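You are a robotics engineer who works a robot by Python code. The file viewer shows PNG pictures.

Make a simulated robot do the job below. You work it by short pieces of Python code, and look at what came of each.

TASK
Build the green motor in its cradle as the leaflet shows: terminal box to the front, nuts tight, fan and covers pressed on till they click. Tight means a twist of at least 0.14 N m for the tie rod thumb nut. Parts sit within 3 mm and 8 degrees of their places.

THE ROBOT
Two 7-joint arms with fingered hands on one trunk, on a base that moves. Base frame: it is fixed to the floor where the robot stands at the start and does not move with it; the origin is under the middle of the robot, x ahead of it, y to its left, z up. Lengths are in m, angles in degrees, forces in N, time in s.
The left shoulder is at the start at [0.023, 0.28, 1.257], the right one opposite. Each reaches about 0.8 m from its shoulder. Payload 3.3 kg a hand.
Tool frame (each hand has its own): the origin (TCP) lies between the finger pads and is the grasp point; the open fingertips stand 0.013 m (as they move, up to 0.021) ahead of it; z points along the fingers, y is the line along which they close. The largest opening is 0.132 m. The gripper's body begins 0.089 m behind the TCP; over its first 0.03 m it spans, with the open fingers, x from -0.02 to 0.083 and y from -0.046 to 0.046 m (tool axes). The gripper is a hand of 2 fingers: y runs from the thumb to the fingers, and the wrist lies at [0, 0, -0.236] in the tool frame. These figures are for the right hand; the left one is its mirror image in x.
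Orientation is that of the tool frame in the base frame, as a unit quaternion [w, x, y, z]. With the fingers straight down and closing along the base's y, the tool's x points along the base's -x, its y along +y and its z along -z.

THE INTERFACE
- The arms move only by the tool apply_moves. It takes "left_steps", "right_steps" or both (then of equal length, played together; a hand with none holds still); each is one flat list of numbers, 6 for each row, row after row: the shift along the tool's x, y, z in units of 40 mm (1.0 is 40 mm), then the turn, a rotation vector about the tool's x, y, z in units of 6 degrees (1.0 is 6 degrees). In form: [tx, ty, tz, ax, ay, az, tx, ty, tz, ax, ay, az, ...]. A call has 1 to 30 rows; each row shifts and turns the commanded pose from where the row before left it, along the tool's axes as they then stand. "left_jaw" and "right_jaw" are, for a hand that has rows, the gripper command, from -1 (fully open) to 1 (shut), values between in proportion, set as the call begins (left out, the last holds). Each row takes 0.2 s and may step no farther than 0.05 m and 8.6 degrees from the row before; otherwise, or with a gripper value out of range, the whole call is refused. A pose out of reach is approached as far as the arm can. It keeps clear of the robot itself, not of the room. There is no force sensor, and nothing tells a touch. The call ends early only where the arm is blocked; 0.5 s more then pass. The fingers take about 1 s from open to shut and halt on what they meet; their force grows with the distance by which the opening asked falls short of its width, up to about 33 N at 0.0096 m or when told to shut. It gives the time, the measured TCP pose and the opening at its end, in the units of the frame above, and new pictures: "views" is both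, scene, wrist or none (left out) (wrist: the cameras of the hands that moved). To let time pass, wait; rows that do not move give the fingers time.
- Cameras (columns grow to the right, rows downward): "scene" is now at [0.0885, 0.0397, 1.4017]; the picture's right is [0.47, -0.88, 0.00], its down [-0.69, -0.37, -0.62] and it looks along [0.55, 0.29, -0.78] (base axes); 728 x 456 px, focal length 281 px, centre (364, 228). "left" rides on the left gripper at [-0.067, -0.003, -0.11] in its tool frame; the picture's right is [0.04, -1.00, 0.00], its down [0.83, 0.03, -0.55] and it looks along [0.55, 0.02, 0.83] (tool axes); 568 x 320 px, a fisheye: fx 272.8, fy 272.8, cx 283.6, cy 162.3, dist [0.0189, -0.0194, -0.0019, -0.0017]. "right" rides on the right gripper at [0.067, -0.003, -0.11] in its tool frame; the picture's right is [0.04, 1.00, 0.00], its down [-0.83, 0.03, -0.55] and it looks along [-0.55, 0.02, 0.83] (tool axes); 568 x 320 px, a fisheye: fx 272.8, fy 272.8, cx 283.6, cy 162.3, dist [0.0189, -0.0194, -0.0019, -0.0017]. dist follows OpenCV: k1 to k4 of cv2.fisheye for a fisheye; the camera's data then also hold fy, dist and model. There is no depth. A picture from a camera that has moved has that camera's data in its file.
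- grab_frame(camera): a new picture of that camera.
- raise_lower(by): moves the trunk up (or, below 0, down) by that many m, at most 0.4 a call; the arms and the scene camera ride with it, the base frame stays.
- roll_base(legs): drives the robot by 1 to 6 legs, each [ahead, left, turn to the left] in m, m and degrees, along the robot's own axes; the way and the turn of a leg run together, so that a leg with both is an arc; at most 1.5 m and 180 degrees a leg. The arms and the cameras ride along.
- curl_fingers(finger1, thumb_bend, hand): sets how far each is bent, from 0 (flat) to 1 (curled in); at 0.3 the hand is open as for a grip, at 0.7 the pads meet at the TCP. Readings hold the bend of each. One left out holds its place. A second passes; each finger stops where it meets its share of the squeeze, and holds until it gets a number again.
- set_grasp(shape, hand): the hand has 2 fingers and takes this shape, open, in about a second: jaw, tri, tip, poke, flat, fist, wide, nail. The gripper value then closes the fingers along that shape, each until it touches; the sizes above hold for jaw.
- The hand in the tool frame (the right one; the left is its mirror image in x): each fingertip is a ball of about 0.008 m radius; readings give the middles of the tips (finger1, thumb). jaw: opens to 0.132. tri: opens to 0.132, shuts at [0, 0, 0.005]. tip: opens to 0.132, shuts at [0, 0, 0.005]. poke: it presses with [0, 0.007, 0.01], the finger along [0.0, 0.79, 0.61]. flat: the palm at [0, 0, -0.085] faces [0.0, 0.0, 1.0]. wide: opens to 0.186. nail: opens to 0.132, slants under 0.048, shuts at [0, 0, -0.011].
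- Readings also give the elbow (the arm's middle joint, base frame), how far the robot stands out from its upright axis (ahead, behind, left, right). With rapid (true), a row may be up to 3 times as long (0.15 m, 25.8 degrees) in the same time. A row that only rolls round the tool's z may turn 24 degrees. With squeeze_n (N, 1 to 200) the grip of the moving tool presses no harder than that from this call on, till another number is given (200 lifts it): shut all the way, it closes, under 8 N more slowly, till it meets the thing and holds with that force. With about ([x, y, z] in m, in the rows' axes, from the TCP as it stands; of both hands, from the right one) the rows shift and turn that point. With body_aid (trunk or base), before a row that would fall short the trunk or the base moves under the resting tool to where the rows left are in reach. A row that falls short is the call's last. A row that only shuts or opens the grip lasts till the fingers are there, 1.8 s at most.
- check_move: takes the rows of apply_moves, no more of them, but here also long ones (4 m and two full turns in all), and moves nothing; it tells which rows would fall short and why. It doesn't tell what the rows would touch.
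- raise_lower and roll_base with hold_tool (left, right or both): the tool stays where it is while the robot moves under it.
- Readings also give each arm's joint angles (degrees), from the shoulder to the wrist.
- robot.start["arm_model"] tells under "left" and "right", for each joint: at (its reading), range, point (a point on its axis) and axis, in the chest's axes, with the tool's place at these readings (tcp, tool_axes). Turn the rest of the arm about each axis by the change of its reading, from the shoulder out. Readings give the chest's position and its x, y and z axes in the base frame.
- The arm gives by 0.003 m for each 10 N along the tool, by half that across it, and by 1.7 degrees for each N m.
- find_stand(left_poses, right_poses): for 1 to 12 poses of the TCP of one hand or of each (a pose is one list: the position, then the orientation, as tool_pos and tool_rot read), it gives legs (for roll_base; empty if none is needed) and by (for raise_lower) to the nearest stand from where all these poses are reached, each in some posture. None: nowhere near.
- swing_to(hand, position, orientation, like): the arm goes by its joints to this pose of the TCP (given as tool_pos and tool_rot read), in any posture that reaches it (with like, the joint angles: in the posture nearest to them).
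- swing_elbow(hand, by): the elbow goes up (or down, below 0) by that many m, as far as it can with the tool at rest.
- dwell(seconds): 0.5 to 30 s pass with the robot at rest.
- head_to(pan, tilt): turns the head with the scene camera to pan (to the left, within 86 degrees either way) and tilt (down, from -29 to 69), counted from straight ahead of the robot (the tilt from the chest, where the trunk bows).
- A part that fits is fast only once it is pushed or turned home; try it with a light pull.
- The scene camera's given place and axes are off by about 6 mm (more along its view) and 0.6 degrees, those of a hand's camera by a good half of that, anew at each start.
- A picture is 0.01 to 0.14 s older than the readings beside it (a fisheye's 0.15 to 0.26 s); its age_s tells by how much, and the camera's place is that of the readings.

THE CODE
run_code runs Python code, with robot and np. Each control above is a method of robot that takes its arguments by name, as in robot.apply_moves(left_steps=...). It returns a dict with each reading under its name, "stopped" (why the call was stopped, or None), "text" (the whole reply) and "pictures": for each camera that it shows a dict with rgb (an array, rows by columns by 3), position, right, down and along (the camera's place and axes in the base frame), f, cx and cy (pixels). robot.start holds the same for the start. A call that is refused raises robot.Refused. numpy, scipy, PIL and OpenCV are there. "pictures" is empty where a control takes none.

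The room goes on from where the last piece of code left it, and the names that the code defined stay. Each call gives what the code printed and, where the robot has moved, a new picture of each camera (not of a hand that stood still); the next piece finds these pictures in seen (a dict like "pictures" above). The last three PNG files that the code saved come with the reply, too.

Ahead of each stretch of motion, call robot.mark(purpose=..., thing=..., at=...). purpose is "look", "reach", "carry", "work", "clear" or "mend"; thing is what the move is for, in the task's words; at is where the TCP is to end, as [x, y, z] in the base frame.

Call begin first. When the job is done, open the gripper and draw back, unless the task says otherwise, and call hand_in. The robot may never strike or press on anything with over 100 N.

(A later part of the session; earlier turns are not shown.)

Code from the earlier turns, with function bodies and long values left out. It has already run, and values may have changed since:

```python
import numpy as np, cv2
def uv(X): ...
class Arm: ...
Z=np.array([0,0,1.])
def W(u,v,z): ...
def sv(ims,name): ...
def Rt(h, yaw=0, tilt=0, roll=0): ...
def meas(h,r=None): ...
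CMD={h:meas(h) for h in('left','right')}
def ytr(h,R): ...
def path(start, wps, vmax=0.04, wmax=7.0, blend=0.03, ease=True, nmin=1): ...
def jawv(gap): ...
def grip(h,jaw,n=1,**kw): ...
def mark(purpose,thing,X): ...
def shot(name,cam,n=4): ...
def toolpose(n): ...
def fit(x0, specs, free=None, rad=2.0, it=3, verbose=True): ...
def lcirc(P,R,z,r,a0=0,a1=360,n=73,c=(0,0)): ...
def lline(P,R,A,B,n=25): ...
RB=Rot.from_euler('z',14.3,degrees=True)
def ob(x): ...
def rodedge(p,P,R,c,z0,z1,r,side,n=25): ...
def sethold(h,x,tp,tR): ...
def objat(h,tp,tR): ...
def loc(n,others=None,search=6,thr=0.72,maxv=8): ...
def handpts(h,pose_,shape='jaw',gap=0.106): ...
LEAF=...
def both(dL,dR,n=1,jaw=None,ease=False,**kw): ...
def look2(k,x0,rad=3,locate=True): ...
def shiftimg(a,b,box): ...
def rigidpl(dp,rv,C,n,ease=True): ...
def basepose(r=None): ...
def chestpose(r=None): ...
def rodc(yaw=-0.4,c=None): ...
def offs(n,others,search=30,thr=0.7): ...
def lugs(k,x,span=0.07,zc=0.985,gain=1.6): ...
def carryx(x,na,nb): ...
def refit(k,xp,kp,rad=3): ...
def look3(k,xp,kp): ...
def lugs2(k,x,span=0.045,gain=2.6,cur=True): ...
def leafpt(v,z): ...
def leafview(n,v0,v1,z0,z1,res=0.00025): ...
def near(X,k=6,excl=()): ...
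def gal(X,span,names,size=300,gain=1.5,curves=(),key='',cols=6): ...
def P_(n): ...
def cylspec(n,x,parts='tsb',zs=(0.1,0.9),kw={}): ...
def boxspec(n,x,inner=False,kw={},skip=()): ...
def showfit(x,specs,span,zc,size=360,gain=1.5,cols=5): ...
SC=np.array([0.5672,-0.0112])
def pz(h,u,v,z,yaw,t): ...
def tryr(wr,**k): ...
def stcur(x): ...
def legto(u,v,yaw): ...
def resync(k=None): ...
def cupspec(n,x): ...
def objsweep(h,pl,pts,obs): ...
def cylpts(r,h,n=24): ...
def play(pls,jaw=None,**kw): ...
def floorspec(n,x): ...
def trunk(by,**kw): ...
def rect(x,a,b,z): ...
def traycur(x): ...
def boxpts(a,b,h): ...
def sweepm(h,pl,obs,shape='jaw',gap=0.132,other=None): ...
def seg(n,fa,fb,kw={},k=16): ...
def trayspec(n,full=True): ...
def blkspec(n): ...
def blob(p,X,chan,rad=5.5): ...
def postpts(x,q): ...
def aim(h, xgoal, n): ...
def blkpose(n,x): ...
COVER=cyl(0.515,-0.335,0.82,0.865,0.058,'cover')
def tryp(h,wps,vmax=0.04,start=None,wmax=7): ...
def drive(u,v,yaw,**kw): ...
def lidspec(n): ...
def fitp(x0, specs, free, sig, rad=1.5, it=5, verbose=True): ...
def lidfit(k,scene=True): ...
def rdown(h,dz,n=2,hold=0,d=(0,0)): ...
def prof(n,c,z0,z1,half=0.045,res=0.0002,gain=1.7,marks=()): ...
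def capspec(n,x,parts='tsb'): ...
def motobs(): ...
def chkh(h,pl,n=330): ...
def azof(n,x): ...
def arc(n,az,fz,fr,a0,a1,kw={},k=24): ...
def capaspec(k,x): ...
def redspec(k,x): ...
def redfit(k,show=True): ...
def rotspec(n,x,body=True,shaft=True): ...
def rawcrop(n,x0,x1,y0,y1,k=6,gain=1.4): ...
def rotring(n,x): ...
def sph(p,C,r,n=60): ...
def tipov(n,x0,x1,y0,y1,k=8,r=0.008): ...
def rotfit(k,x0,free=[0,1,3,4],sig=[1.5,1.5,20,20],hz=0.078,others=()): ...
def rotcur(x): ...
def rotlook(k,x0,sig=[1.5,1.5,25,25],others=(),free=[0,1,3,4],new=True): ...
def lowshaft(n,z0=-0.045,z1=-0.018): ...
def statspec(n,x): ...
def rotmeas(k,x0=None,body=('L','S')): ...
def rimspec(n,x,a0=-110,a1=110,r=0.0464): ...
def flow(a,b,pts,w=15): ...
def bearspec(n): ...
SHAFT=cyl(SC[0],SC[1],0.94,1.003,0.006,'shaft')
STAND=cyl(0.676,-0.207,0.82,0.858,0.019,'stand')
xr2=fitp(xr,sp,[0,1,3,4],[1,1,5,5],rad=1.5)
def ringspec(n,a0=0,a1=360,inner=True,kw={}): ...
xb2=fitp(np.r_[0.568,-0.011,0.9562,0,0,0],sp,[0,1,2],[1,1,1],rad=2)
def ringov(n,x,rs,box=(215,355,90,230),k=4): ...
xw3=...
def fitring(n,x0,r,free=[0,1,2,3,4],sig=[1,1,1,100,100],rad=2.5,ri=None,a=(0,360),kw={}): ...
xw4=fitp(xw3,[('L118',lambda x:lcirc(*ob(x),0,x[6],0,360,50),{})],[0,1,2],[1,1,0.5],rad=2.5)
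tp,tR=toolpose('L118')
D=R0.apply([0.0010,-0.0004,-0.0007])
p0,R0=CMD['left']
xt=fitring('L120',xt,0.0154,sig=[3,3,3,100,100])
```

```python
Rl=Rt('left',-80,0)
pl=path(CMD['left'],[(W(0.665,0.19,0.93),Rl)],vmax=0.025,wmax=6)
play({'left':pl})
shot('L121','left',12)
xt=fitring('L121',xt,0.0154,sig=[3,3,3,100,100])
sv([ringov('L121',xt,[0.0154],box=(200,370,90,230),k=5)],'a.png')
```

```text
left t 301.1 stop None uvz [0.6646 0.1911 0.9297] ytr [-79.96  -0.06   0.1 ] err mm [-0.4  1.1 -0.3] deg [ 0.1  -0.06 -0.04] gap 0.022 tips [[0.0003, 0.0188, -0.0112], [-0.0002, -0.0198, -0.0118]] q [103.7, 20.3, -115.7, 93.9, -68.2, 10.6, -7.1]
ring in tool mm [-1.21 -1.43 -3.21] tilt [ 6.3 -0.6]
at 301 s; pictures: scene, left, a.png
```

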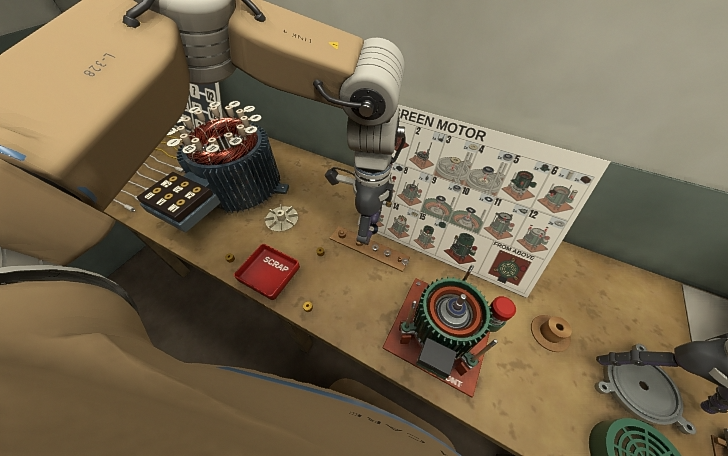

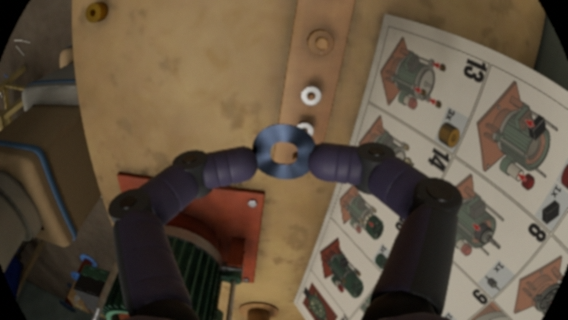

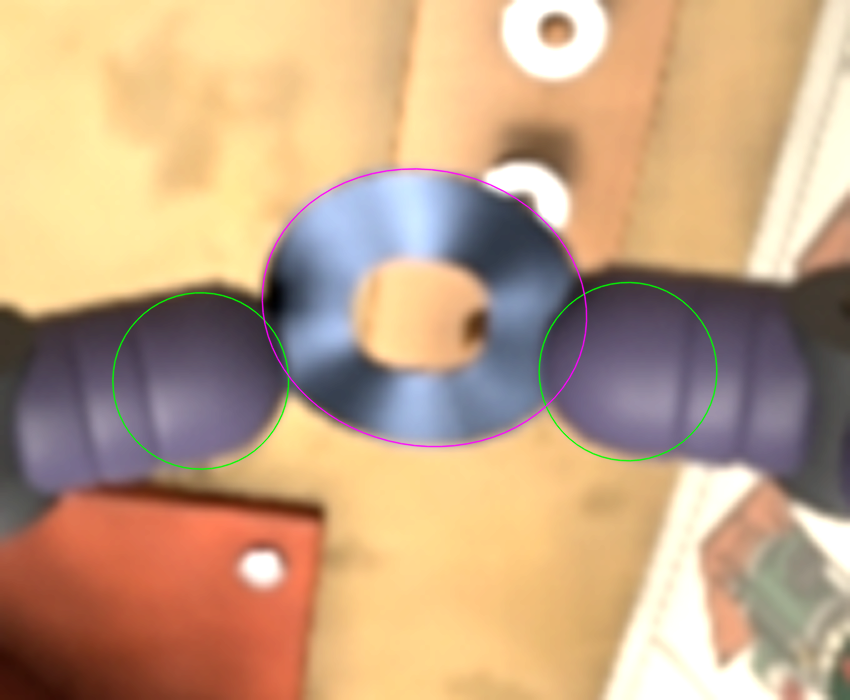

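```python
P,R=ob(xr2); top=P+R.apply([0,0,0.1132])
g=top+Z*0.007-Rl.apply(xt[:3])
pl=path(CMD['left'],[(W(0.62,0.10,1.02),Rl),(g+Z*0.013,Rl),(g,Rl)],vmax=0.035,blend=0.02)
if chkh('left',pl+[(g-Z*0.04,Rl)]) and sweepm('left',pl,motobs()+[SHAFT,LEAF],'nail',0.022)>5:
    play({'left':pl+[pl[-1]]})
    shot('L122','left',12); loc('L122'); shot('S122','scene',8); loc('S122')
    xt=fitring('L122',xt,0.0154,sig=[1,1,1,30,30]); tp,tR=toolpose('L122'); Pw=tp+tR.apply(xt[:3]); print('washer',uv(Pw),'top',uv(top))
    Pb,Rbb=ob(xb2)
    cv=[lcirc(P,R,0.1132,0.0042),lcirc(Pb,Rbb,0.01,0.016),lcirc(P,R,0.091,0.00575),lcirc(Pw,RB,0,0.0154)]
    sv([gal(top,0.08,['L122','S122'],size=600,curves=cv)],'a.png')
```

```text
11 every row is in reach
left clearance mm [('shaft', (11.2, 'distal', 9)), ('rod0', (37.1, 'middle', 9)), ('rod120', (45.4, 'middle', 6)), ('stator', (49.6, 'distal', 9)), ('rod240', (51.4, 'DIP', 9))]
left t 303.5 stop None uvz [ 0.5666 -0.011   1.0069] ytr [-79.96  -0.06   0.1 ] err mm [-0.3  1.4  0.1] deg [ 0.1  -0.06 -0.04] gap 0.022 tips [[0.0003, 0.0188, -0.0112], [-0.0002, -0.0198, -0.0118]] q [116.0, -11.4, -104.9, 93.7, -68.3, 23.2, 26.3]
L122 matches [('R97', 59), ('R112', 55), ('R109', 46), ('R72', 42), ('R34', 42), ('R110', 42), ('R98', 39), ('L46', 39)]
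R34 L122 42 0.56 | L46 L122 39 0.34 | R72 L122 42 0.54 | R97 L122 59 0.33 | R98 L122 39 0.28 | R109 L122 46 0.27 | R110 L122 42 0.32 | R112 L122 55 0.40 | 
L122 [-0.9  2.3 -1.8] [-0.04  0.04  0.05] | 
tool [ 0.5659 -0.0132  1.01  ] [-79.99  -0.05   0.13]
S122 matches [('S117', 1058), ('S116', 965), ('S112', 956), ('S77', 908), ('S61', 887), ('S55', 865), ('S56', 780), ('S58', 777)]
S55 S122 80 0.24 | S56 S122 80 0.22 | S58 S122 80 0.24 | S61 S122 80 0.25 | S77 S122 80 0.24 | S112 S122 80 0.16 | S116 S122 80 0.16 | S117 S122 80 0.14 | 
S122 [0.1 0.3 0.1] [ 0.   -0.02  0.  ] | 
ring in tool mm [-1.24 -1.46 -3.33] tilt [ 6.2 -0.4]
washer [ 0.5671 -0.0117  1.0133] top [ 0.5682 -0.011   1.0031]
at 304 s; pictures: scene, left, a.png
```

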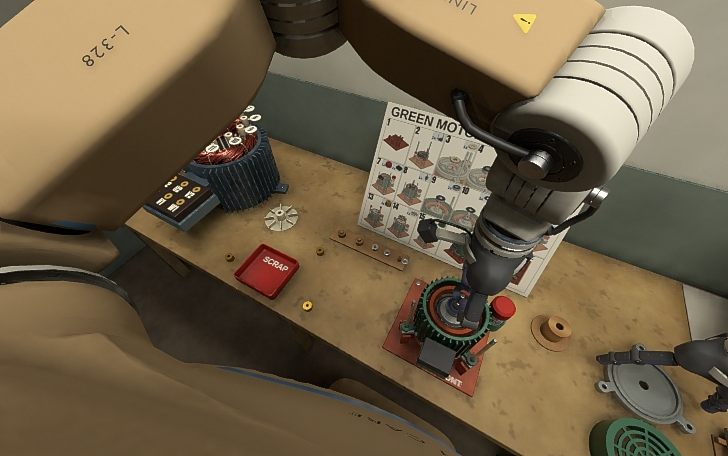

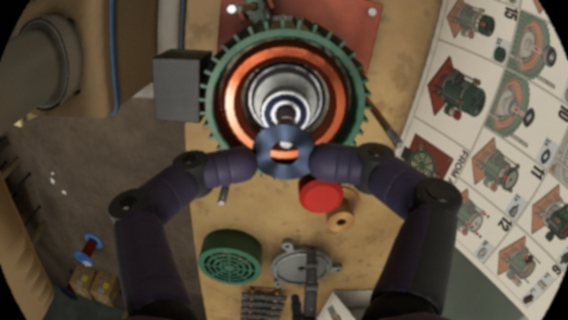

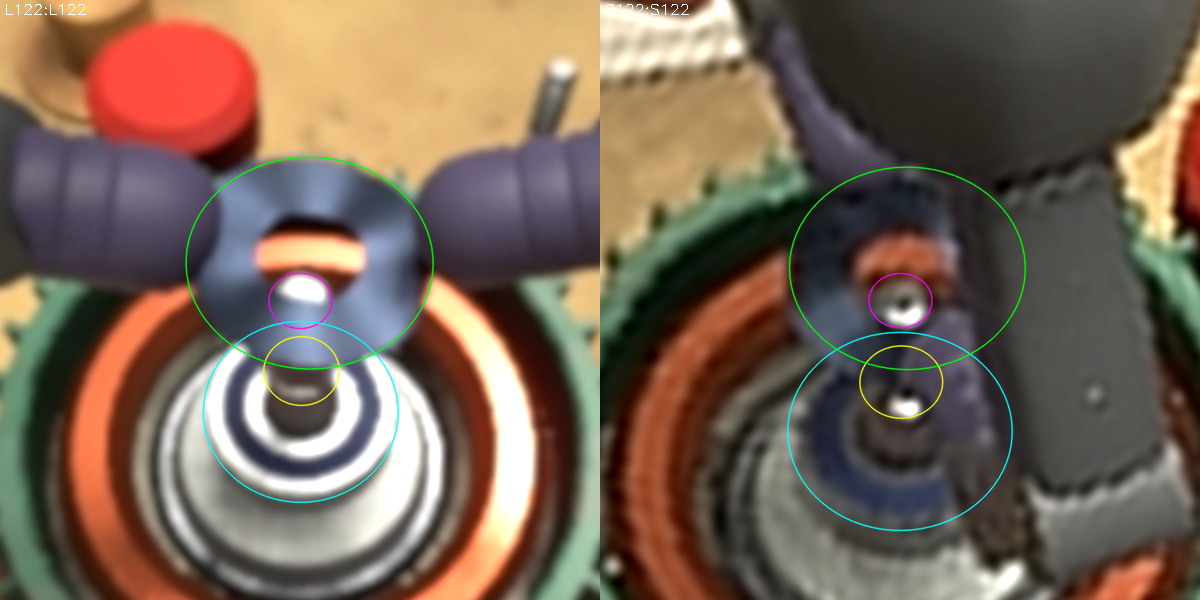

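```python
p0,R0=CMD['left']
play({'left':[(p0+W(0.0010,0.0,-dz),R0) for dz in (0.002,0.008,0.016,0.024,0.031,0.035)]})
shot('L123','left',12); loc('L123')
xt=fitring('L123',xt,0.0154,sig=[1,1,1,30,30],a=(100,260)); tp,tR=toolpose('L123'); Pw=tp+tR.apply(xt[:3]); print('washer',uv(Pw),'top',uv(top))
cv=[lcirc(P,R,0.1132,0.0042),lcirc(Pb,Rbb,0.01,0.016),lcirc(P,R,0.091,0.00575),lcirc(Pw,RB,0,0.0154)]
sv([gal(Pw,0.08,['L123'],size=600,curves=cv),gal(Pw,0.05,['L123'],size=600)],'a.png')
```

```text
left t 305.3 stop None uvz [ 0.5662 -0.0126  0.9726] ytr [-79.96  -0.06   0.1 ] err mm [-1.7 -0.1  0.8] deg [ 0.1  -0.06 -0.04] gap 0.0218 tips [[-0.0002, 0.0191, -0.0098], [0.0003, -0.0194, -0.012]] q [111.3, -12.4, -108.1, 93.0, -66.3, 18.7, 26.1]
L123 matches [('S104', 76), ('S96', 75), ('S97', 74), ('S107', 71), ('S117', 70), ('S98', 69), ('S122', 68), ('S112', 68)]
S96 L123 75 0.54 | S97 L123 74 0.59 | S98 L123 69 0.57 | S104 L123 76 0.60 | S107 L123 71 0.70 | S112 L123 68 0.54 | S117 L123 70 0.56 | S122 L123 68 0.60 | 
L123 [ 0.7 -0.4 -0.4] [-0.09 -0.04  0.09] | 
tool [ 0.5673 -0.0122  0.9725] [-80.07   0.07   0.11]
ring in tool mm [-1.92 -1.24 -3.23] tilt [ 5.1 -0.3]
washer [ 0.5682 -0.0101  0.9757] top [ 0.5682 -0.011   1.0031]
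at 305 s; pictures: scene, left, a.png
```

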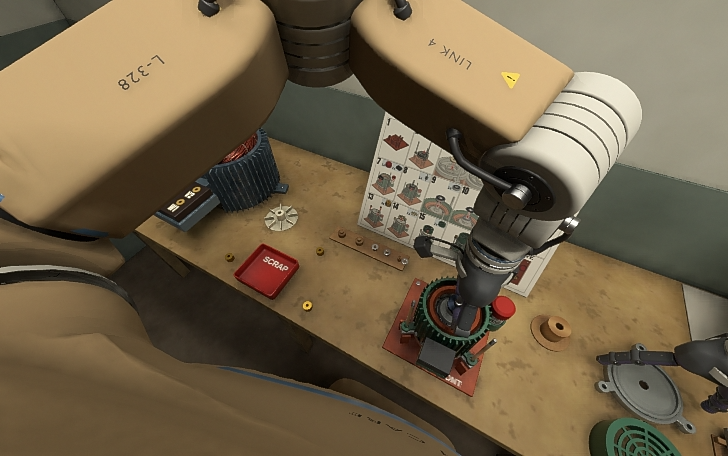

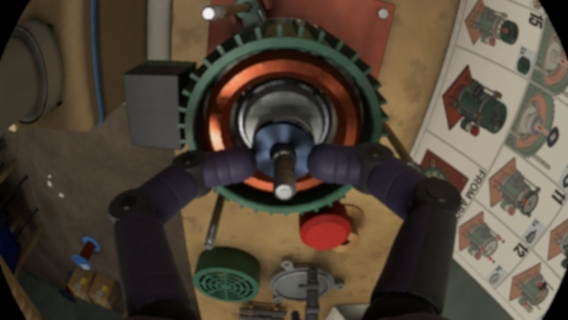

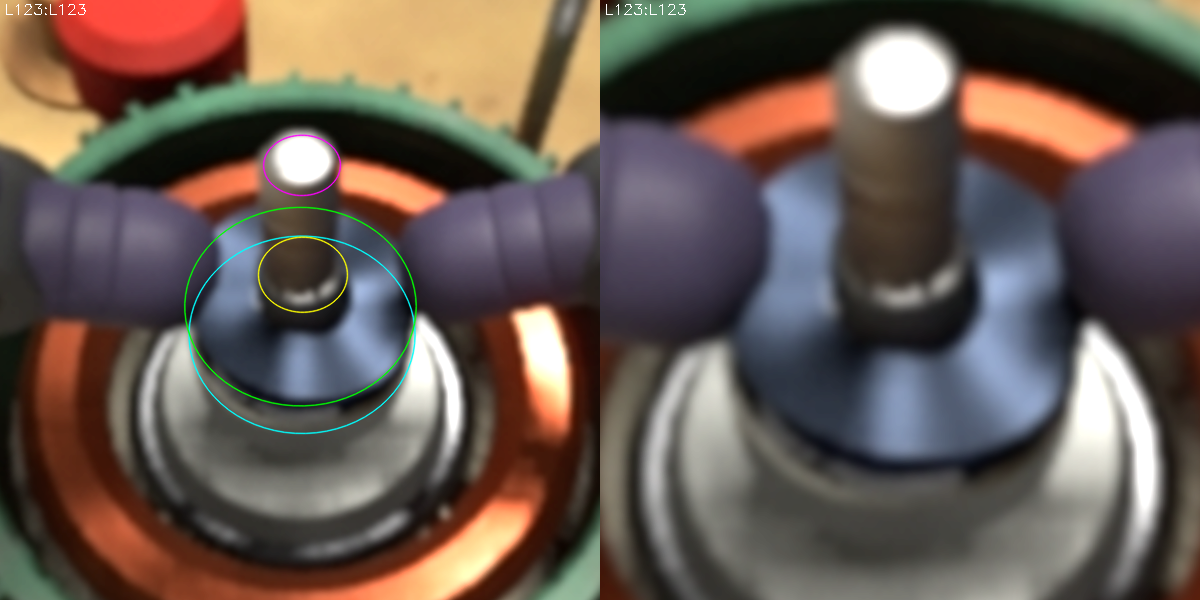

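```python
p0,R0=CMD['left']
play({'left':[(p0+W(0.0,-0.0002,-dz),R0) for dz in (0.003,0.0055,0.0068)]})
p0,R0=CMD['left']; mark('clear','wave washer',p0+Z*0.05)
grip('left',jawv(0.036),2)
shot('L124','left',12); loc('L124')
xw5=fitp(np.r_[0.568,-0.011,0.968,0,0,0,0.0154,0.007],[('L124',lambda x:lcirc(*ob(x),0,x[6],-40,240,50),{})],[0,1,2],[1,1,1],rad=2)
Pw,Rw=ob(xw5)
cv=[lcirc(P,R,0.1132,0.0042),lcirc(Pb,Rbb,0.01,0.016),lcirc(P,R,0.091,0.00575),lcirc(Pw,RB,0,0.0154)]
sv([gal(Pw,0.08,['L124'],size=600,curves=cv),gal(Pw,0.05,['L124'],size=600)],'a.png')
```

```text
left t 306.2 stop None uvz [ 0.5658 -0.0124  0.9648] ytr [-79.96   0.1    0.06] err mm [-2.2  0.2 -0.2] deg [ 0.06  0.1  -0.04] gap 0.0218 tips [[-0.0002, 0.0191, -0.0098], [0.0003, -0.0194, -0.012]] q [110.4, -12.6, -108.8, 92.9, -65.9, 17.7, 26.1]
left t 307.7 stop None uvz [ 0.5656 -0.0125  0.9645] ytr [-79.96   0.1    0.06] err mm [-2.3  0.1 -0.5] deg [ 0.06  0.1  -0.04] gap 0.0365 tips [[0.0002, 0.0268, -0.0102], [-0.0003, -0.0265, -0.0121]] q [110.3, -12.6, -108.8, 92.9, -65.9, 17.7, 26.1]
L124 matches [('L123', 79), ('S104', 74), ('S96', 73), ('S97', 72), ('S122', 72), ('S117', 71), ('S112', 71), ('S98', 67)]
S96 L124 73 0.62 | S97 L124 72 0.58 | S98 L124 67 0.61 | S104 L124 74 0.59 | S112 L124 71 0.48 | S117 L124 71 0.50 | S122 L124 72 0.52 | L123 L124 79 0.24 | 
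L124 [ 1.3  0.2 -0.8] [0.   0.02 0.13] | 
tool [ 0.5671 -0.0122  0.9651] [-80.04   0.09   0.14]
fit [ 0.5676 -0.011   0.969 ] deg [0. 0. 0.] [0.0154 0.007 ] sd [0.12 0.29 0.55] n [42] med [0.18]
at 308 s; pictures: scene, left, a.png
```

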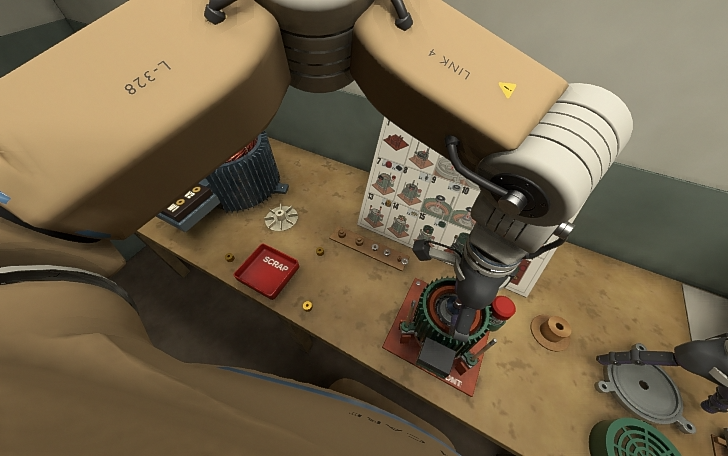

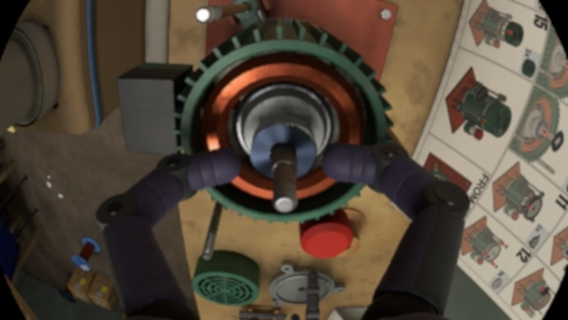

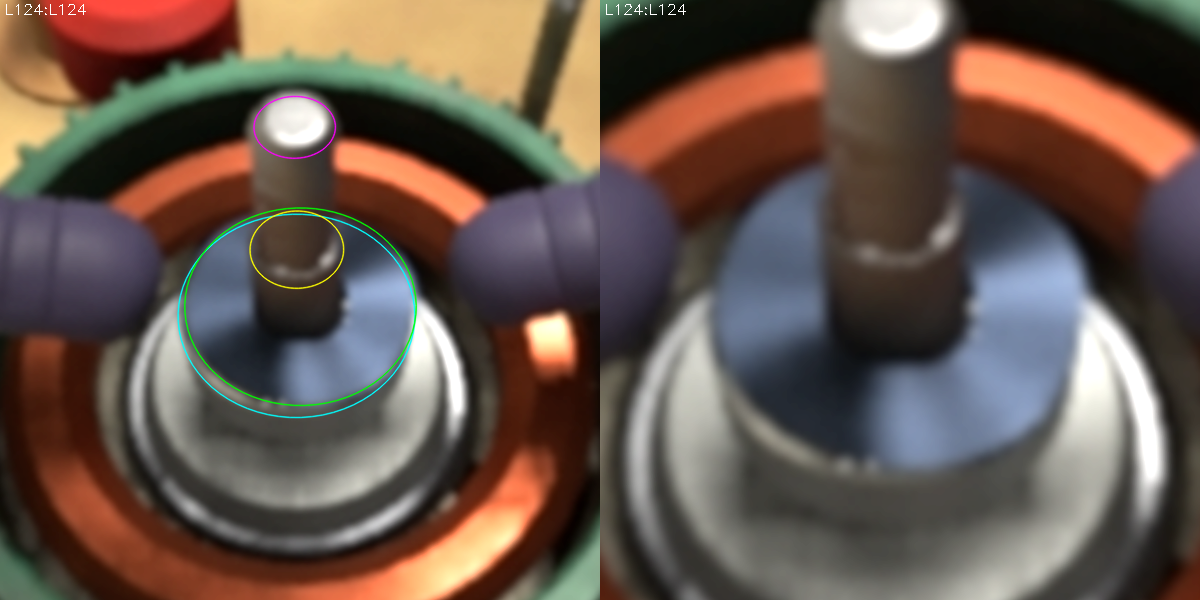

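```python
EA=[0,120,240]
def earc(x,i,dz=0.0158): 
    P,R=ob(x); return P+R.apply([0.0702*np.cos(np.radians(EA[i])),0.0702*np.sin(np.radians(EA[i])),dz]),R
def shspec(n,x,ears=(0,1,2),rim=True,hole=True):
    a=azof(n,x); o=[(n,lambda x,i=i:lcirc(*earc(x,i),0,x[7],0,360,20),{}) for i in ears]
    if hole: o.append((n,lambda x:lcirc(*ob(x),0.0158,x[8],0,360,24),{}))
    if rim: o+=[(n,lambda x,a0=a0:lcirc(*ob(x),0.0158,x[6],a0+14,a0+106,20),{}) for a0 in (0,120,240)]
    return o
xsh=np.r_[0.6477,-0.3549,0.82,0,0,np.radians(-0.3),0.056,0.0036,0.0072]
sp=shspec('R112',xsh); xsh1=fitp(xsh,sp,[0,1,5,6,7,8],[2,2,20,1,0.5,0.5],rad=2.5)
tp,tR=toolpose('R112'); print('in tool',np.round(tR.inv().apply(ob(xsh1)[0]-tp)*1e3,2))
P_s,R_s=ob(xsh1)
sv([showfit(xsh1,sp,0.17,0.015,size=800,cols=1),gal(P_s+Z*0.012,0.17,['R68'],size=800,curves=[lcirc(P_s,R_s,0.0158,xsh1[6]),lcirc(P_s,R_s,0.004,xsh1[6]),lcirc(P_s,R_s,0.0198,0.0505),lcirc(*earc(xsh1,1),0,0.0085),lcirc(*earc(xsh1,1),-0.0118,0.0085)])],'a.png')
```

```text
fit [ 0.6477 -0.3549  0.82  ] deg [ 0.    0.   -0.17] [0.0559 0.0039 0.0073] sd [0.04 0.04 1.01 0.04 0.06 0.08] n [18, 20, 20, 19, 20, 20, 20] med [-0.27, 0.19, 0.0, 0.01, 0.09, -0.06, 0.06]
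in tool [ 0.16  0.98 41.77]
at 308 s; pictures: a.png
```

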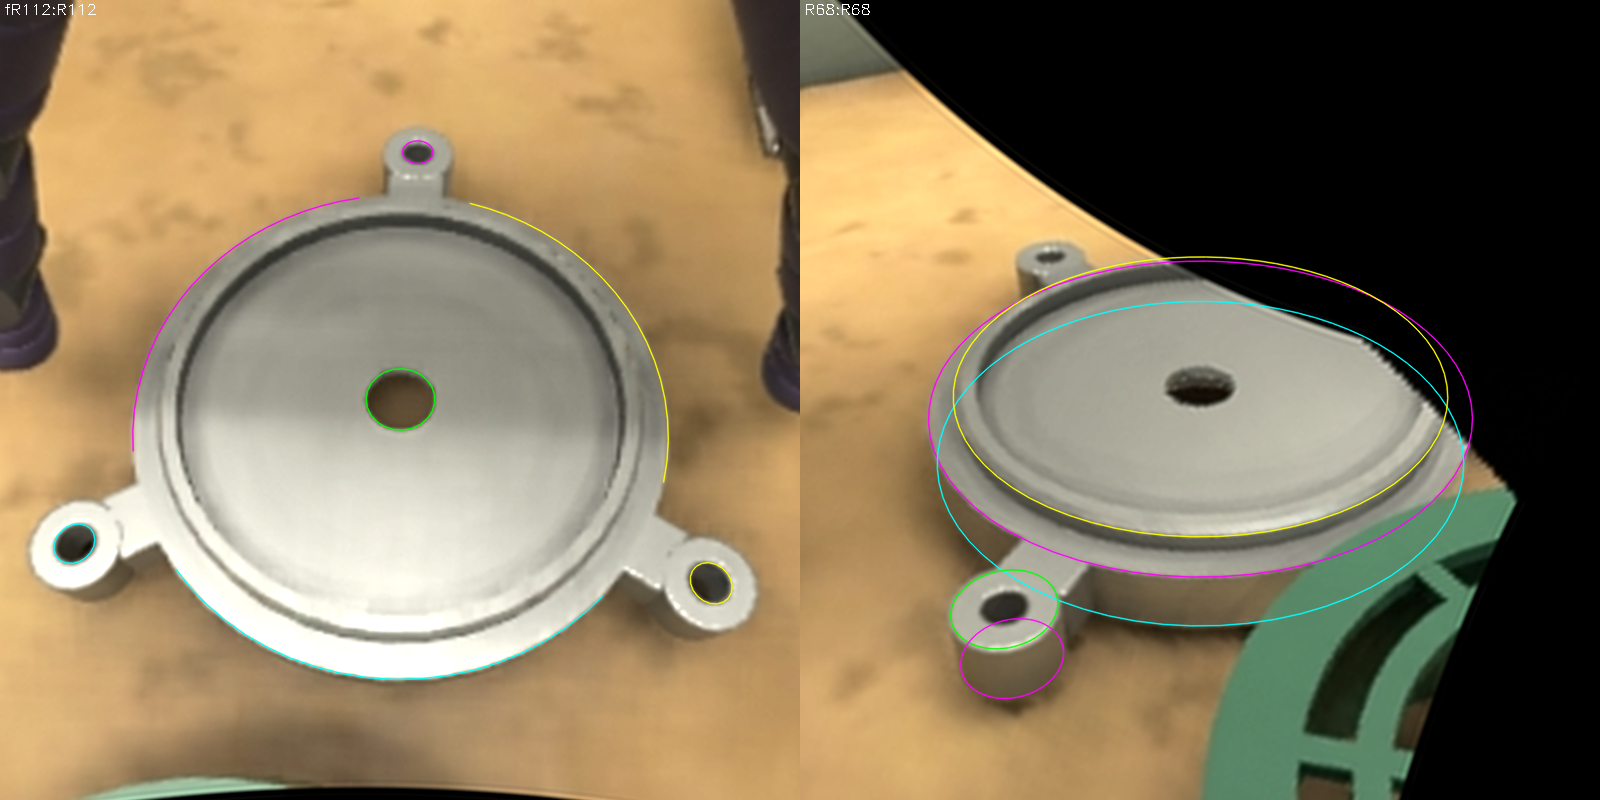

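```python
p0,R0=CMD['left']; Ro=Rt('left',-80,20)
pll=path(CMD['left'],[(p0+Z*0.05,R0),(W(0.60,0.165,1.02),Ro)],vmax=0.04,blend=0.015)
pr,Rr=CMD['right']; D=Rr.apply([0,0.0012,0.0248])
plr=[(pr,Rr)]*2+[(pr+D*s,Rr) for s in (0.15,0.4,0.7,0.9,1,1)]
if chkh('left',pll) and sweepm('left',pll,motobs()+[SHAFT,LEAF],'nail',0.036)>2:
    mark('reach','top shield',pr+D)
    play({'left':pll,'right':plr},{'right':jawv(0.124)})
    shot('R125','right',8); loc('R125')
    sp=shspec('R125',xsh1); xsh2=fitp(xsh1,sp,[0,1,2,5],[2,2,1,20],rad=2.5); tp,tR=toolpose('R125'); print('in tool',np.round(tR.inv().apply(ob(xsh2)[0]-tp)*1e3,2))
    sv([showfit(xsh2,sp,0.19,0.015,size=700,cols=1)],'a.png')
```

```text
8 every row is in reach
left clearance mm [('rod0', (10.1, 'middle', 0)), ('shaft', (10.6, 'distal', 1)), ('stator', (12.2, 'distal', 0)), ('box', (34.9, 'middle', 0)), ('rod120', (35.5, 'distal', 3))]
left t 309.8 stop None uvz [0.5989 0.1665 1.0195] ytr [-79.92  20.05  -0.08] err mm [-1.1  1.5 -0.5] deg [-0.06  0.05 -0.07] gap 0.0365 tips [[0.0002, 0.0268, -0.0102], [0.0, -0.0265, -0.0104]] q [114.1, 43.3, -108.4, 124.6, -58.2, 11.8, 4.1]
right t 309.8 stop None uvz [ 0.6464 -0.3509  0.8388] ytr [-0.05 -0.    0.  ] err mm [-1.3  2.8  1.6] deg [0.   0.   0.05] gap 0.1216 tips [[0.0005, 0.0705, 0.0051], [0.0, -0.0701, 0.0049]] q [94.1, 40.9, -125.2, 92.0, -56.9, 1.3, 50.9]
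R125 matches [('R112', 180), ('S98', 160), ('S96', 159), ('S107', 159), ('S97', 152), ('R8', 149), ('R21', 149), ('S122', 146)]
R8 R125 80 0.37 | R21 R125 80 0.26 | S96 R125 80 0.22 | S97 R125 80 0.19 | S98 R125 80 0.14 | S107 R125 80 0.18 | R112 R125 80 0.18 | S122 R125 80 0.19 | 
R125 [-0.9  0.2  1.2] [0.03 0.01 0.03] | 
tool [ 0.647  -0.3521  0.8377] [ 0.03 -0.08 -0.03]
fit [ 0.6477 -0.3549  0.8199] deg [ 0.    0.   -0.15] [0.0559 0.0039 0.0073] sd [0.05 0.04 0.07 0.83] n [20, 20, 20, 20, 20, 20, 20] med [-0.37, 0.01, -0.11, 0.18, 0.06, 0.09, 0.16]
in tool [-0.74 -2.85 17.81]
at 310 s; pictures: scene, right, left, a.png
```

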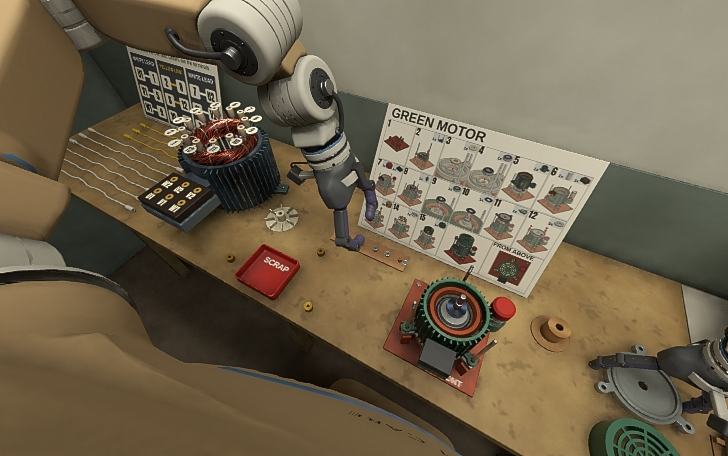

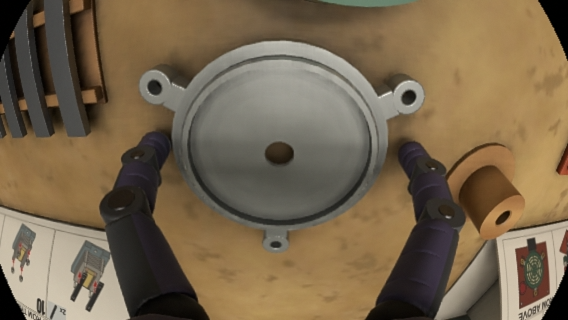

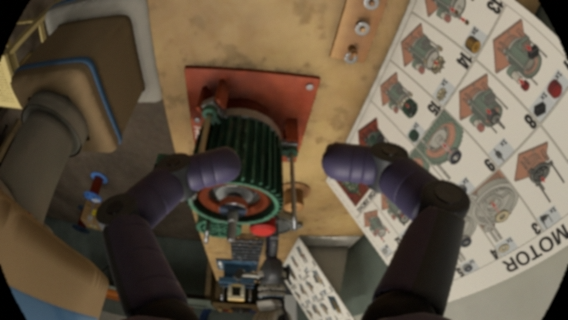

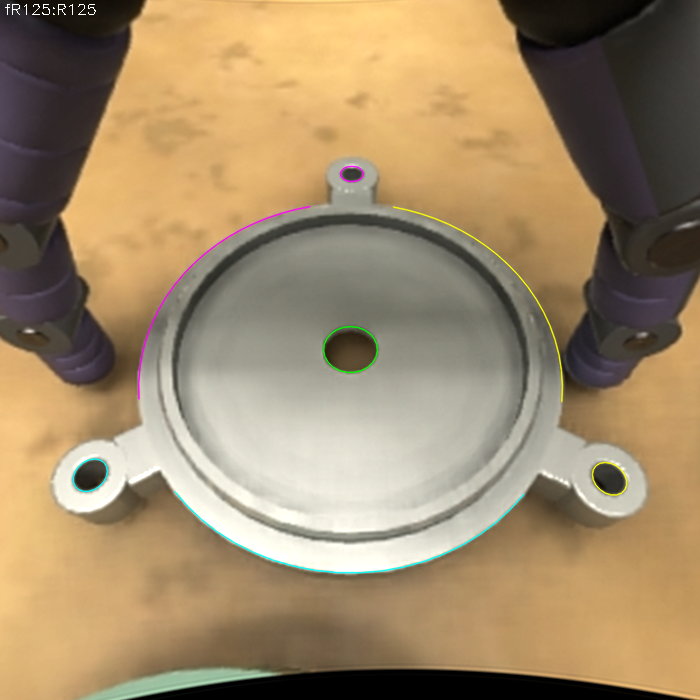

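```python
pr,Rr=CMD['right']; D=Rr.apply([-0.0009,-0.0024,0.0011])
play({'right':[(pr+D*0.7,Rr),(pr+D,Rr)]})
grip('right',1,1,squeeze_n=18)
pr,Rr=CMD['right']; mark('carry','top shield',W(SC[0],SC[1],0.973))
play({'right':[(pr,Rr)]+[(pr+Z*dz,Rr) for dz in (0.004,0.012,0.025,0.035)]})
shot('R126','right',8); loc('R126')
tp,tR=toolpose('R126'); x0=xsh2.copy(); x0[:3]=uv(tp+tR.apply([0.0002,-0.0004,0.0168]))
sp=shspec('R126',x0); xsh3=fitp(x0,sp,[0,1,2,3,4,5],[2,2,2,50,50,20],rad=3); print('in tool',np.round(tR.inv().apply(ob(xsh3)[0]-tp)*1e3,2))
sv([showfit(xsh3,sp,0.19,0.015,size=700,cols=1)],'a.png')
```

```text
right t 310.6 stop None uvz [ 0.6471 -0.3554  0.8371] ytr [-0.05 -0.    0.  ] err mm [-1.5  0.7  1. ] deg [0.   0.   0.05] gap 0.1216 tips [[0.0005, 0.0705, 0.0051], [0.0, -0.0701, 0.0049]] q [94.0, 41.2, -125.3, 91.6, -56.7, 1.5, 50.2]
right t 312.2 stop None uvz [ 0.6471 -0.3556  0.8372] ytr [ 0.06 -0.    0.  ] err mm [-1.5  0.5  1.1] deg [ 0.    0.   -0.06] gap 0.1046 tips [[0.0, 0.0591, 0.0049], [-0.0008, -0.0619, 0.0043]] q [94.0, 41.2, -125.3, 91.5, -56.7, 1.5, 50.1]
right t 313.6 stop None uvz [ 0.6473 -0.3558  0.8697] ytr [-0.05  0.11  0.01] err mm [-1.3  0.3 -1.4] deg [ 0.01 -0.11  0.05] gap 0.1045 tips [[0.0, 0.0591, 0.0049], [-0.0008, -0.0619, 0.0043]] q [98.7, 43.1, -123.7, 95.5, -61.3, 3.0, 51.6]
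R126 matches [('R112', 109), ('R34', 75), ('R125', 57), ('R56', 54), ('R69', 51), ('R13', 44), ('R111', 40), ('R94', 39)]
R13 R126 44 0.25 | R34 R126 75 0.33 | R56 R126 54 0.29 | R69 R126 51 0.13 | R94 R126 39 0.22 | R111 R126 40 0.20 | R112 R126 80 0.19 | R125 R126 57 0.15 | 
R126 [-0.5 -2.1  3.2] [0.   0.04 0.02] | 
tool [ 0.6478 -0.3561  0.866 ] [ 0.04  0.07 -0.05]
fit [ 0.6485 -0.357   0.8491] deg [ 0.   -0.46 -0.79] [0.0559 0.0039 0.0073] sd [0.05 0.04 0.07 2.47 1.57 1.19] n [20, 20, 20, 17, 20, 20, 20] med [-0.5, 0.14, 0.05, -0.02, 0.04, 0.07, 0.09]
in tool [-0.68 -0.94 16.9 ]
at 314 s; pictures: scene, right, a.png
```

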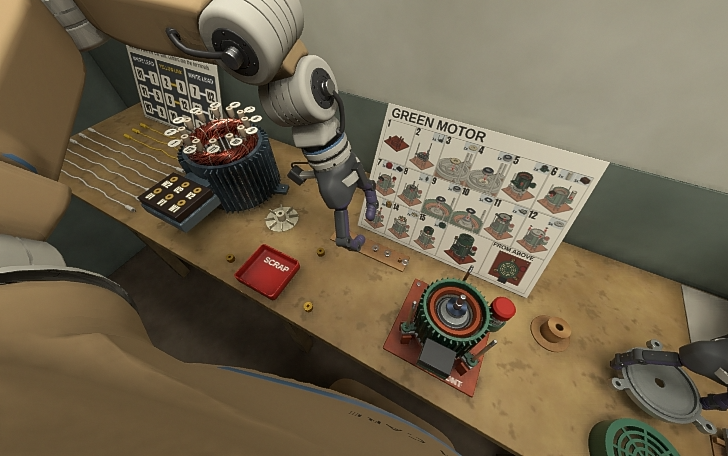

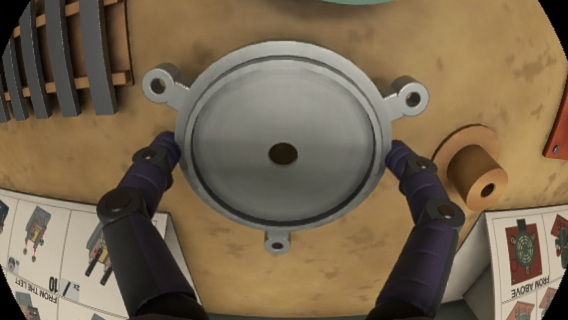

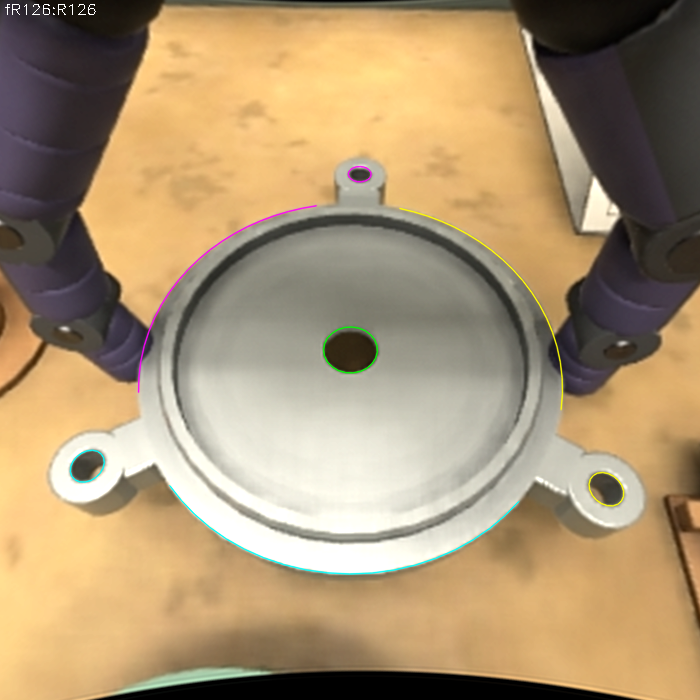

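```python
tp,tR=toolpose('R126'); sethold('right',xsh3,tp,tR)
xg=np.r_[SC[0],SC[1],0.993,0,0,np.radians(0.15)]
g,Rg=aim('right',xg,'R126'); print(uv(g),ytr('right',Rg))
CMD['right']=(meas('right')[0],CMD['right'][1])
wps=[(W(0.635,-0.30,0.96),Rg),(W(0.60,-0.17,1.034),Rg),(W(*uv(g)[:2],1.034),Rg),(g,Rg)]
pl=path(CMD['right'],wps,vmax=0.035,blend=0.02)
pts=np.array([[r*np.cos(a),r*np.sin(a),z] for a in np.linspace(0,6.283,60) for r,z in ((0.056,0.004),(0.046,0),(0.02,0),(0.033,0))]+[[0.079*np.cos(a),0.079*np.sin(a),0.004] for a in np.radians([0,120,240])])
objsweep('right',pl[:-2],pts,motobs()+[SHAFT,LEAF,STAND,COVER])
oth=[handpts('left',CMD['left'],'nail',0.036)]
if chkh('right',pl+[(g-Z*0.038,Rg)]) and sweepm('right',pl,motobs()+[SHAFT,LEAF,STAND],'jaw',0.105,other=oth)>5:
    play({'right':pl+[pl[-1]]})
    shot('R127','right',8); loc('R127'); shot('L127','left',10); loc('L127'); shot('S127','scene',8); loc('S127')
    x0=np.r_[objat('right',*toolpose('R127')),xsh3[6:]]
    sp=shspec('R127',x0); xsh4=fitp(x0,sp,[0,1,2,3,4,5],[1,1,1,20,20,20],rad=2)
    RODS=[W(SC[0]+0.07*np.cos(np.radians(a+0.15)),SC[1]+0.07*np.sin(np.radians(a+0.15)),0.988) for a in EA]
    ims=[]
    for i in range(3):
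        print(i,uv(earc(xsh4,i,0.004)[0]-RODS[i])*1e3)
        cv=[lcirc(*earc(xsh4,i),0,0.0088),lcirc(*earc(xsh4,i),-0.0118,0.0088),lcirc(RODS[i],RB,0,0.0025),lcirc(RODS[i],RB,-0.02,0.0025)]
        ims.append(gal(RODS[i]+Z*0.005,0.06,['R127','L127','S127'],size=380,curves=cv))
    sv([np.vstack(ims)],'a.png')
```

```text
[ 0.5666 -0.0103  1.0099] [ 0.98 -0.39 -0.05]
held clearance mm [(14.1, 'shaft', 11), (18.5, 'cover', 0), (29.1, 'rod240', 11), (33.2, 'rod120', 12), (34.7, 'rod0', 12)]
16 every row is in reach
right clearance mm [('shaft', (17.5, 'distal', 11)), ('rod120', (26.1, 'distal', 14)), ('rod240', (28.6, 'distal', 14)), ('stator', (35.9, 'distal', 14)), ('capacitor', (37.8, 'distal', 14))]
right t 317.6 stop None uvz [ 0.567  -0.0094  1.0119] ytr [ 0.99 -0.36  0.07] err mm [0.4 0.8 2. ] deg [ 0.12 -0.03 -0.01] gap 0.104 tips [[0.0004, 0.0589, 0.0048], [-0.0008, -0.0619, 0.0043]] q [117.2, -9.7, -105.6, 95.4, -67.2, 24.2, 105.7]
R127 matches [('S77', 493), ('S61', 458), ('S55', 456), ('S117', 444), ('S56', 442), ('S122', 442), ('S58', 434), ('S57', 404)]
S55 R127 80 0.40 | S56 R127 80 0.39 | S57 R127 80 0.33 | S58 R127 80 0.44 | S61 R127 80 0.31 | S77 R127 80 0.37 | S117 R127 80 0.39 | S122 R127 80 0.37 | 
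R127 [ 2.1 -1.1 -0.4] [ 0.01 -0.04  0.04] | 
tool [ 0.5667 -0.008   1.0116] [ 0.9  -0.31  0.12]
L127 matches [('L95', 98), ('L111', 97), ('L97', 96), ('L96', 96), ('L98', 95), ('L92', 95), ('L88', 95), ('L108', 95)]
L88 L127 80 0.39 | L92 L127 80 0.37 | L95 L127 80 0.39 | L96 L127 80 0.29 | L97 L127 80 0.24 | L98 L127 80 0.25 | L108 L127 80 0.25 | L111 L127 80 0.27 | 
L127 [-0.5 -0.5 -1.7] [-0.16  0.07  0.1 ] | 
tool [0.5989 0.1685 1.0215] [-79.95  20.27   0.09]
S127 matches [('S107', 782), ('S98', 769), ('S122', 765), ('S112', 756), ('S116', 755), ('S117', 737), ('S96', 713), ('S97', 706)]
S96 S127 80 0.14 | S97 S127 80 0.11 | S98 S127 80 0.11 | S107 S127 80 0.09 | S112 S127 80 0.16 | S116 S127 80 0.16 | S117 S127 80 0.18 | S122 S127 80 0.17 | 
S127 [-0.1  0.1  0.1] [-0.01 -0.01  0.01] | 
fit [ 0.5679 -0.0089  0.9945] deg [-0.29  0.79  0.06] [0.0559 0.0039 0.0073] sd [0.05 0.04 0.08 2.69 1.55 1.26] n [17, 20, 20, 24, 20, 20, 18] med [-0.19, 0.14, 0.08, 0.1, 0.06, 0.09, 0.11]
0 [0.9589 2.2212 9.5457]
1 [ 0.7597  2.5589 10.6943]
2 [ 0.5775  2.2137 11.3073]
at 318 s; pictures: scene, right, a.png
```

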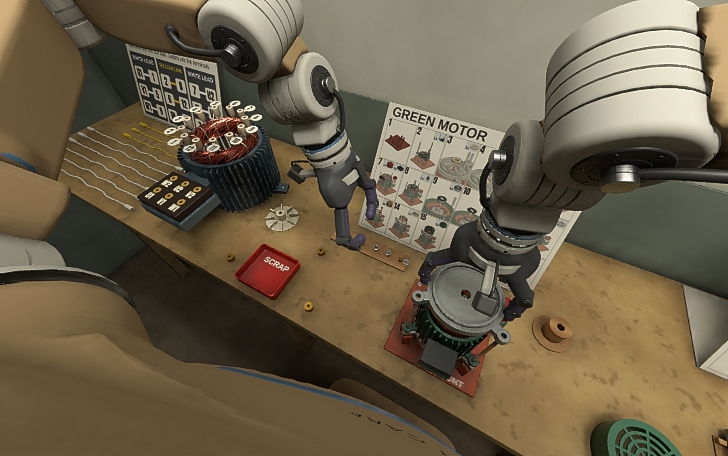

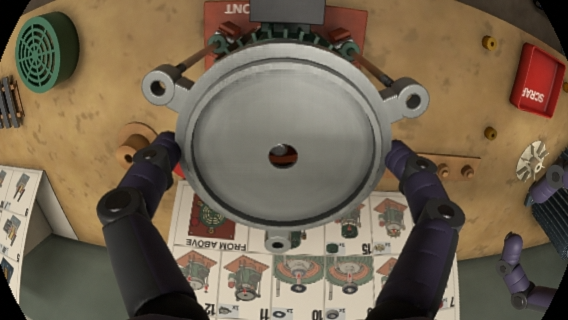

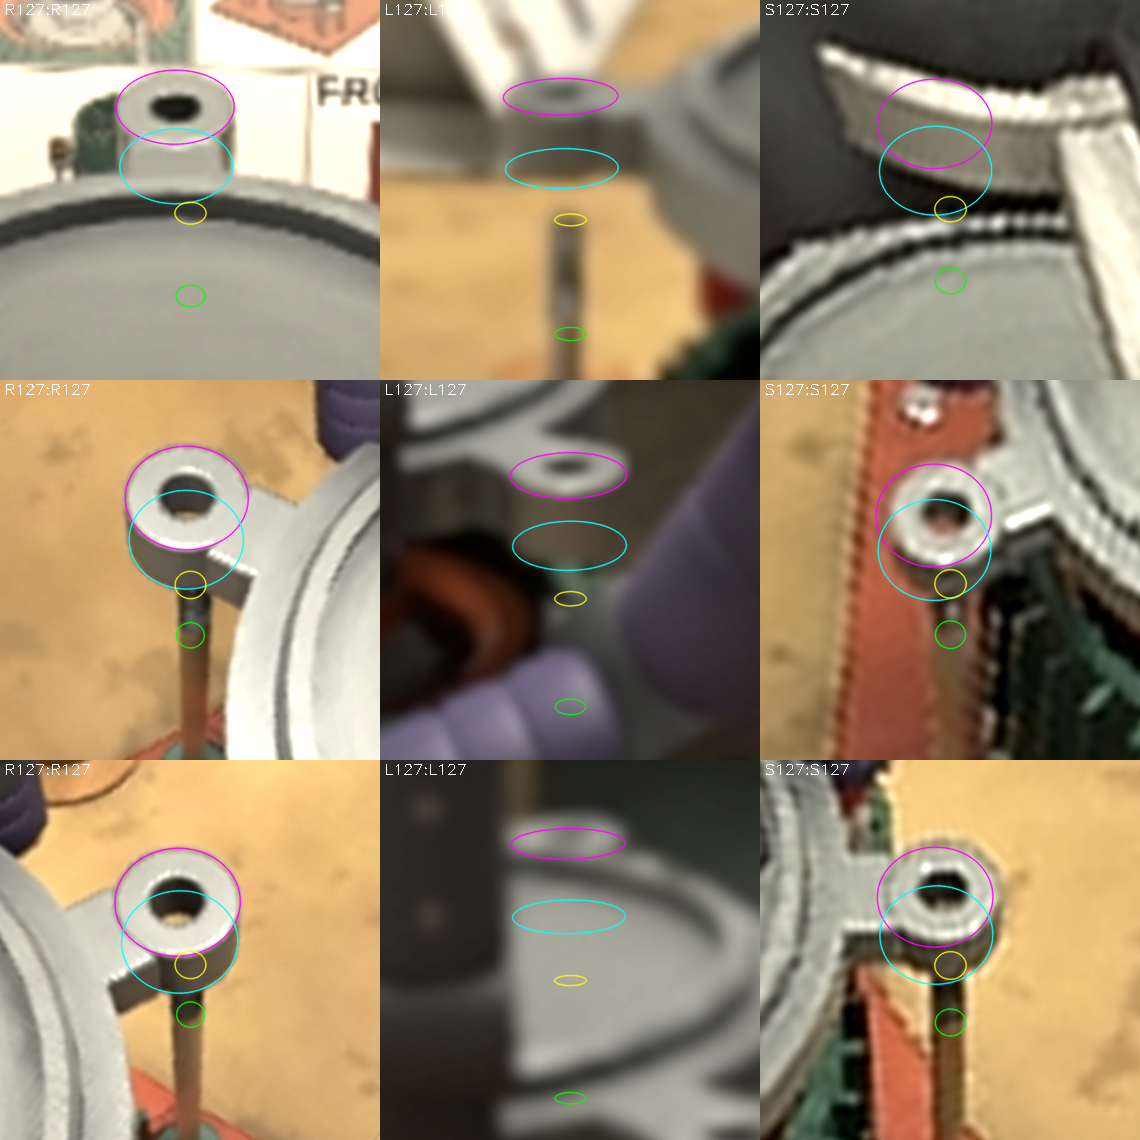

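```python
def rodlat(n,i,z0=0.93,z1=0.968,c=None):
    # lateral offset (mm, to the viewer's left) of rod i in view n, and the left direction
    p=P_(n); c=uv(RODS[i]) if c is None else c; x0=np.r_[c[0],c[1],0,0,0,0,0.0026]
    d=uv(W(c[0],c[1],0)-p['position']); l=np.array([-d[1],d[0]]); l/=np.linalg.norm(l)
    f=lambda x,s:rodedge(p,W(c[0]+l[0]*x[0],c[1]+l[1]*x[0],0),RB,(0,0),z0,z1,x[1],s,16)
    x=fit([0,0.0026],[(n,lambda x,s=s:f(x,s),{}) for s in(1,-1)],rad=2,verbose=False); return x*1e3,l
res={}
for n in ['R97','R98','R107','R108','R111','R127','S104','S112','S116','S127','S107','S88','S77','L111','L104','L122','L123','L127']:
    o=[]
    for i in range(3):
        try:
            x,l=rodlat(n,i); o.append('%5.2f r%.1f az%4.0f'%(x[0],x[1],np.degrees(np.arctan2(l[1],l[0])))); res[n,i]=(x,l)
        except Exception as e: o.append('   --   ')
    print(n,' | '.join(o))
sv([np.vstack([gal(RODS[i]-Z*0.03,0.09,['R97','R107','R111','S112','S88','L122'],size=300,curves=[lline(RODS[i],RB,(0,0,0),(0,0,-0.07),5)]) for i in range(3)])],'a.png')
```

```text
R97  0.02 r2.7 az 114 | -0.64 r2.7 az 175 |  0.75 r2.0 az  50
R98 -0.14 r2.5 az 115 | -0.43 r2.8 az 175 | -0.56 r2.1 az  51
R107 -0.16 r1.5 az 114 | -0.58 r2.8 az 173 |  0.82 r2.5 az  58
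R108  0.41 r1.4 az 114 | -0.51 r2.7 az 174 |  0.51 r2.6 az  58
R111 -0.20 r1.8 az 114 | -0.86 r2.8 az 173 |  0.86 r2.7 az  59
R127  0.00 r2.6 az  90 | -0.78 r2.8 az 150 |  0.62 r2.9 az  31
S104 -0.16 r2.5 az  81 | -1.54 r3.6 az  94 |  0.46 r2.8 az  60
S112 -0.27 r2.7 az  81 | -1.47 r3.8 az  95 |  0.48 r2.9 az  61
S116 -0.30 r2.6 az  81 | -1.43 r3.9 az  95 |  0.47 r2.9 az  61
S127  0.59 r3.9 az  81 | -1.01 r3.7 az  94 |  0.45 r2.9 az  60
S107 -2.63 r0.0 az  81 | -1.15 r4.0 az  94 |  0.49 r2.8 az  60
S88 -0.56 r2.7 az  94 | -0.24 r2.8 az 114 |  0.50 r2.8 az  79
S77 -0.30 r2.6 az  95 | -0.04 r2.9 az 114 |  0.53 r2.8 az  79
L111  0.13 r2.6 az  11 |  0.98 r3.3 az -13 | -0.31 r2.3 az  -9
L104 -0.75 r1.5 az  11 |  0.89 r3.3 az -14 | -0.05 r2.2 az  -9
L122 -0.18 r2.6 az  51 | -1.29 r4.0 az -79 |  0.44 r2.8 az -11
L123  0.27 r2.6 az  50 |  0.33 r2.9 az -77 |  0.35 r2.6 az -12
L127  0.37 r2.2 az  11 |  0.73 r3.3 az -13 |  2.28 r3.4 az  -9
at 318 s; pictures: a.png
```

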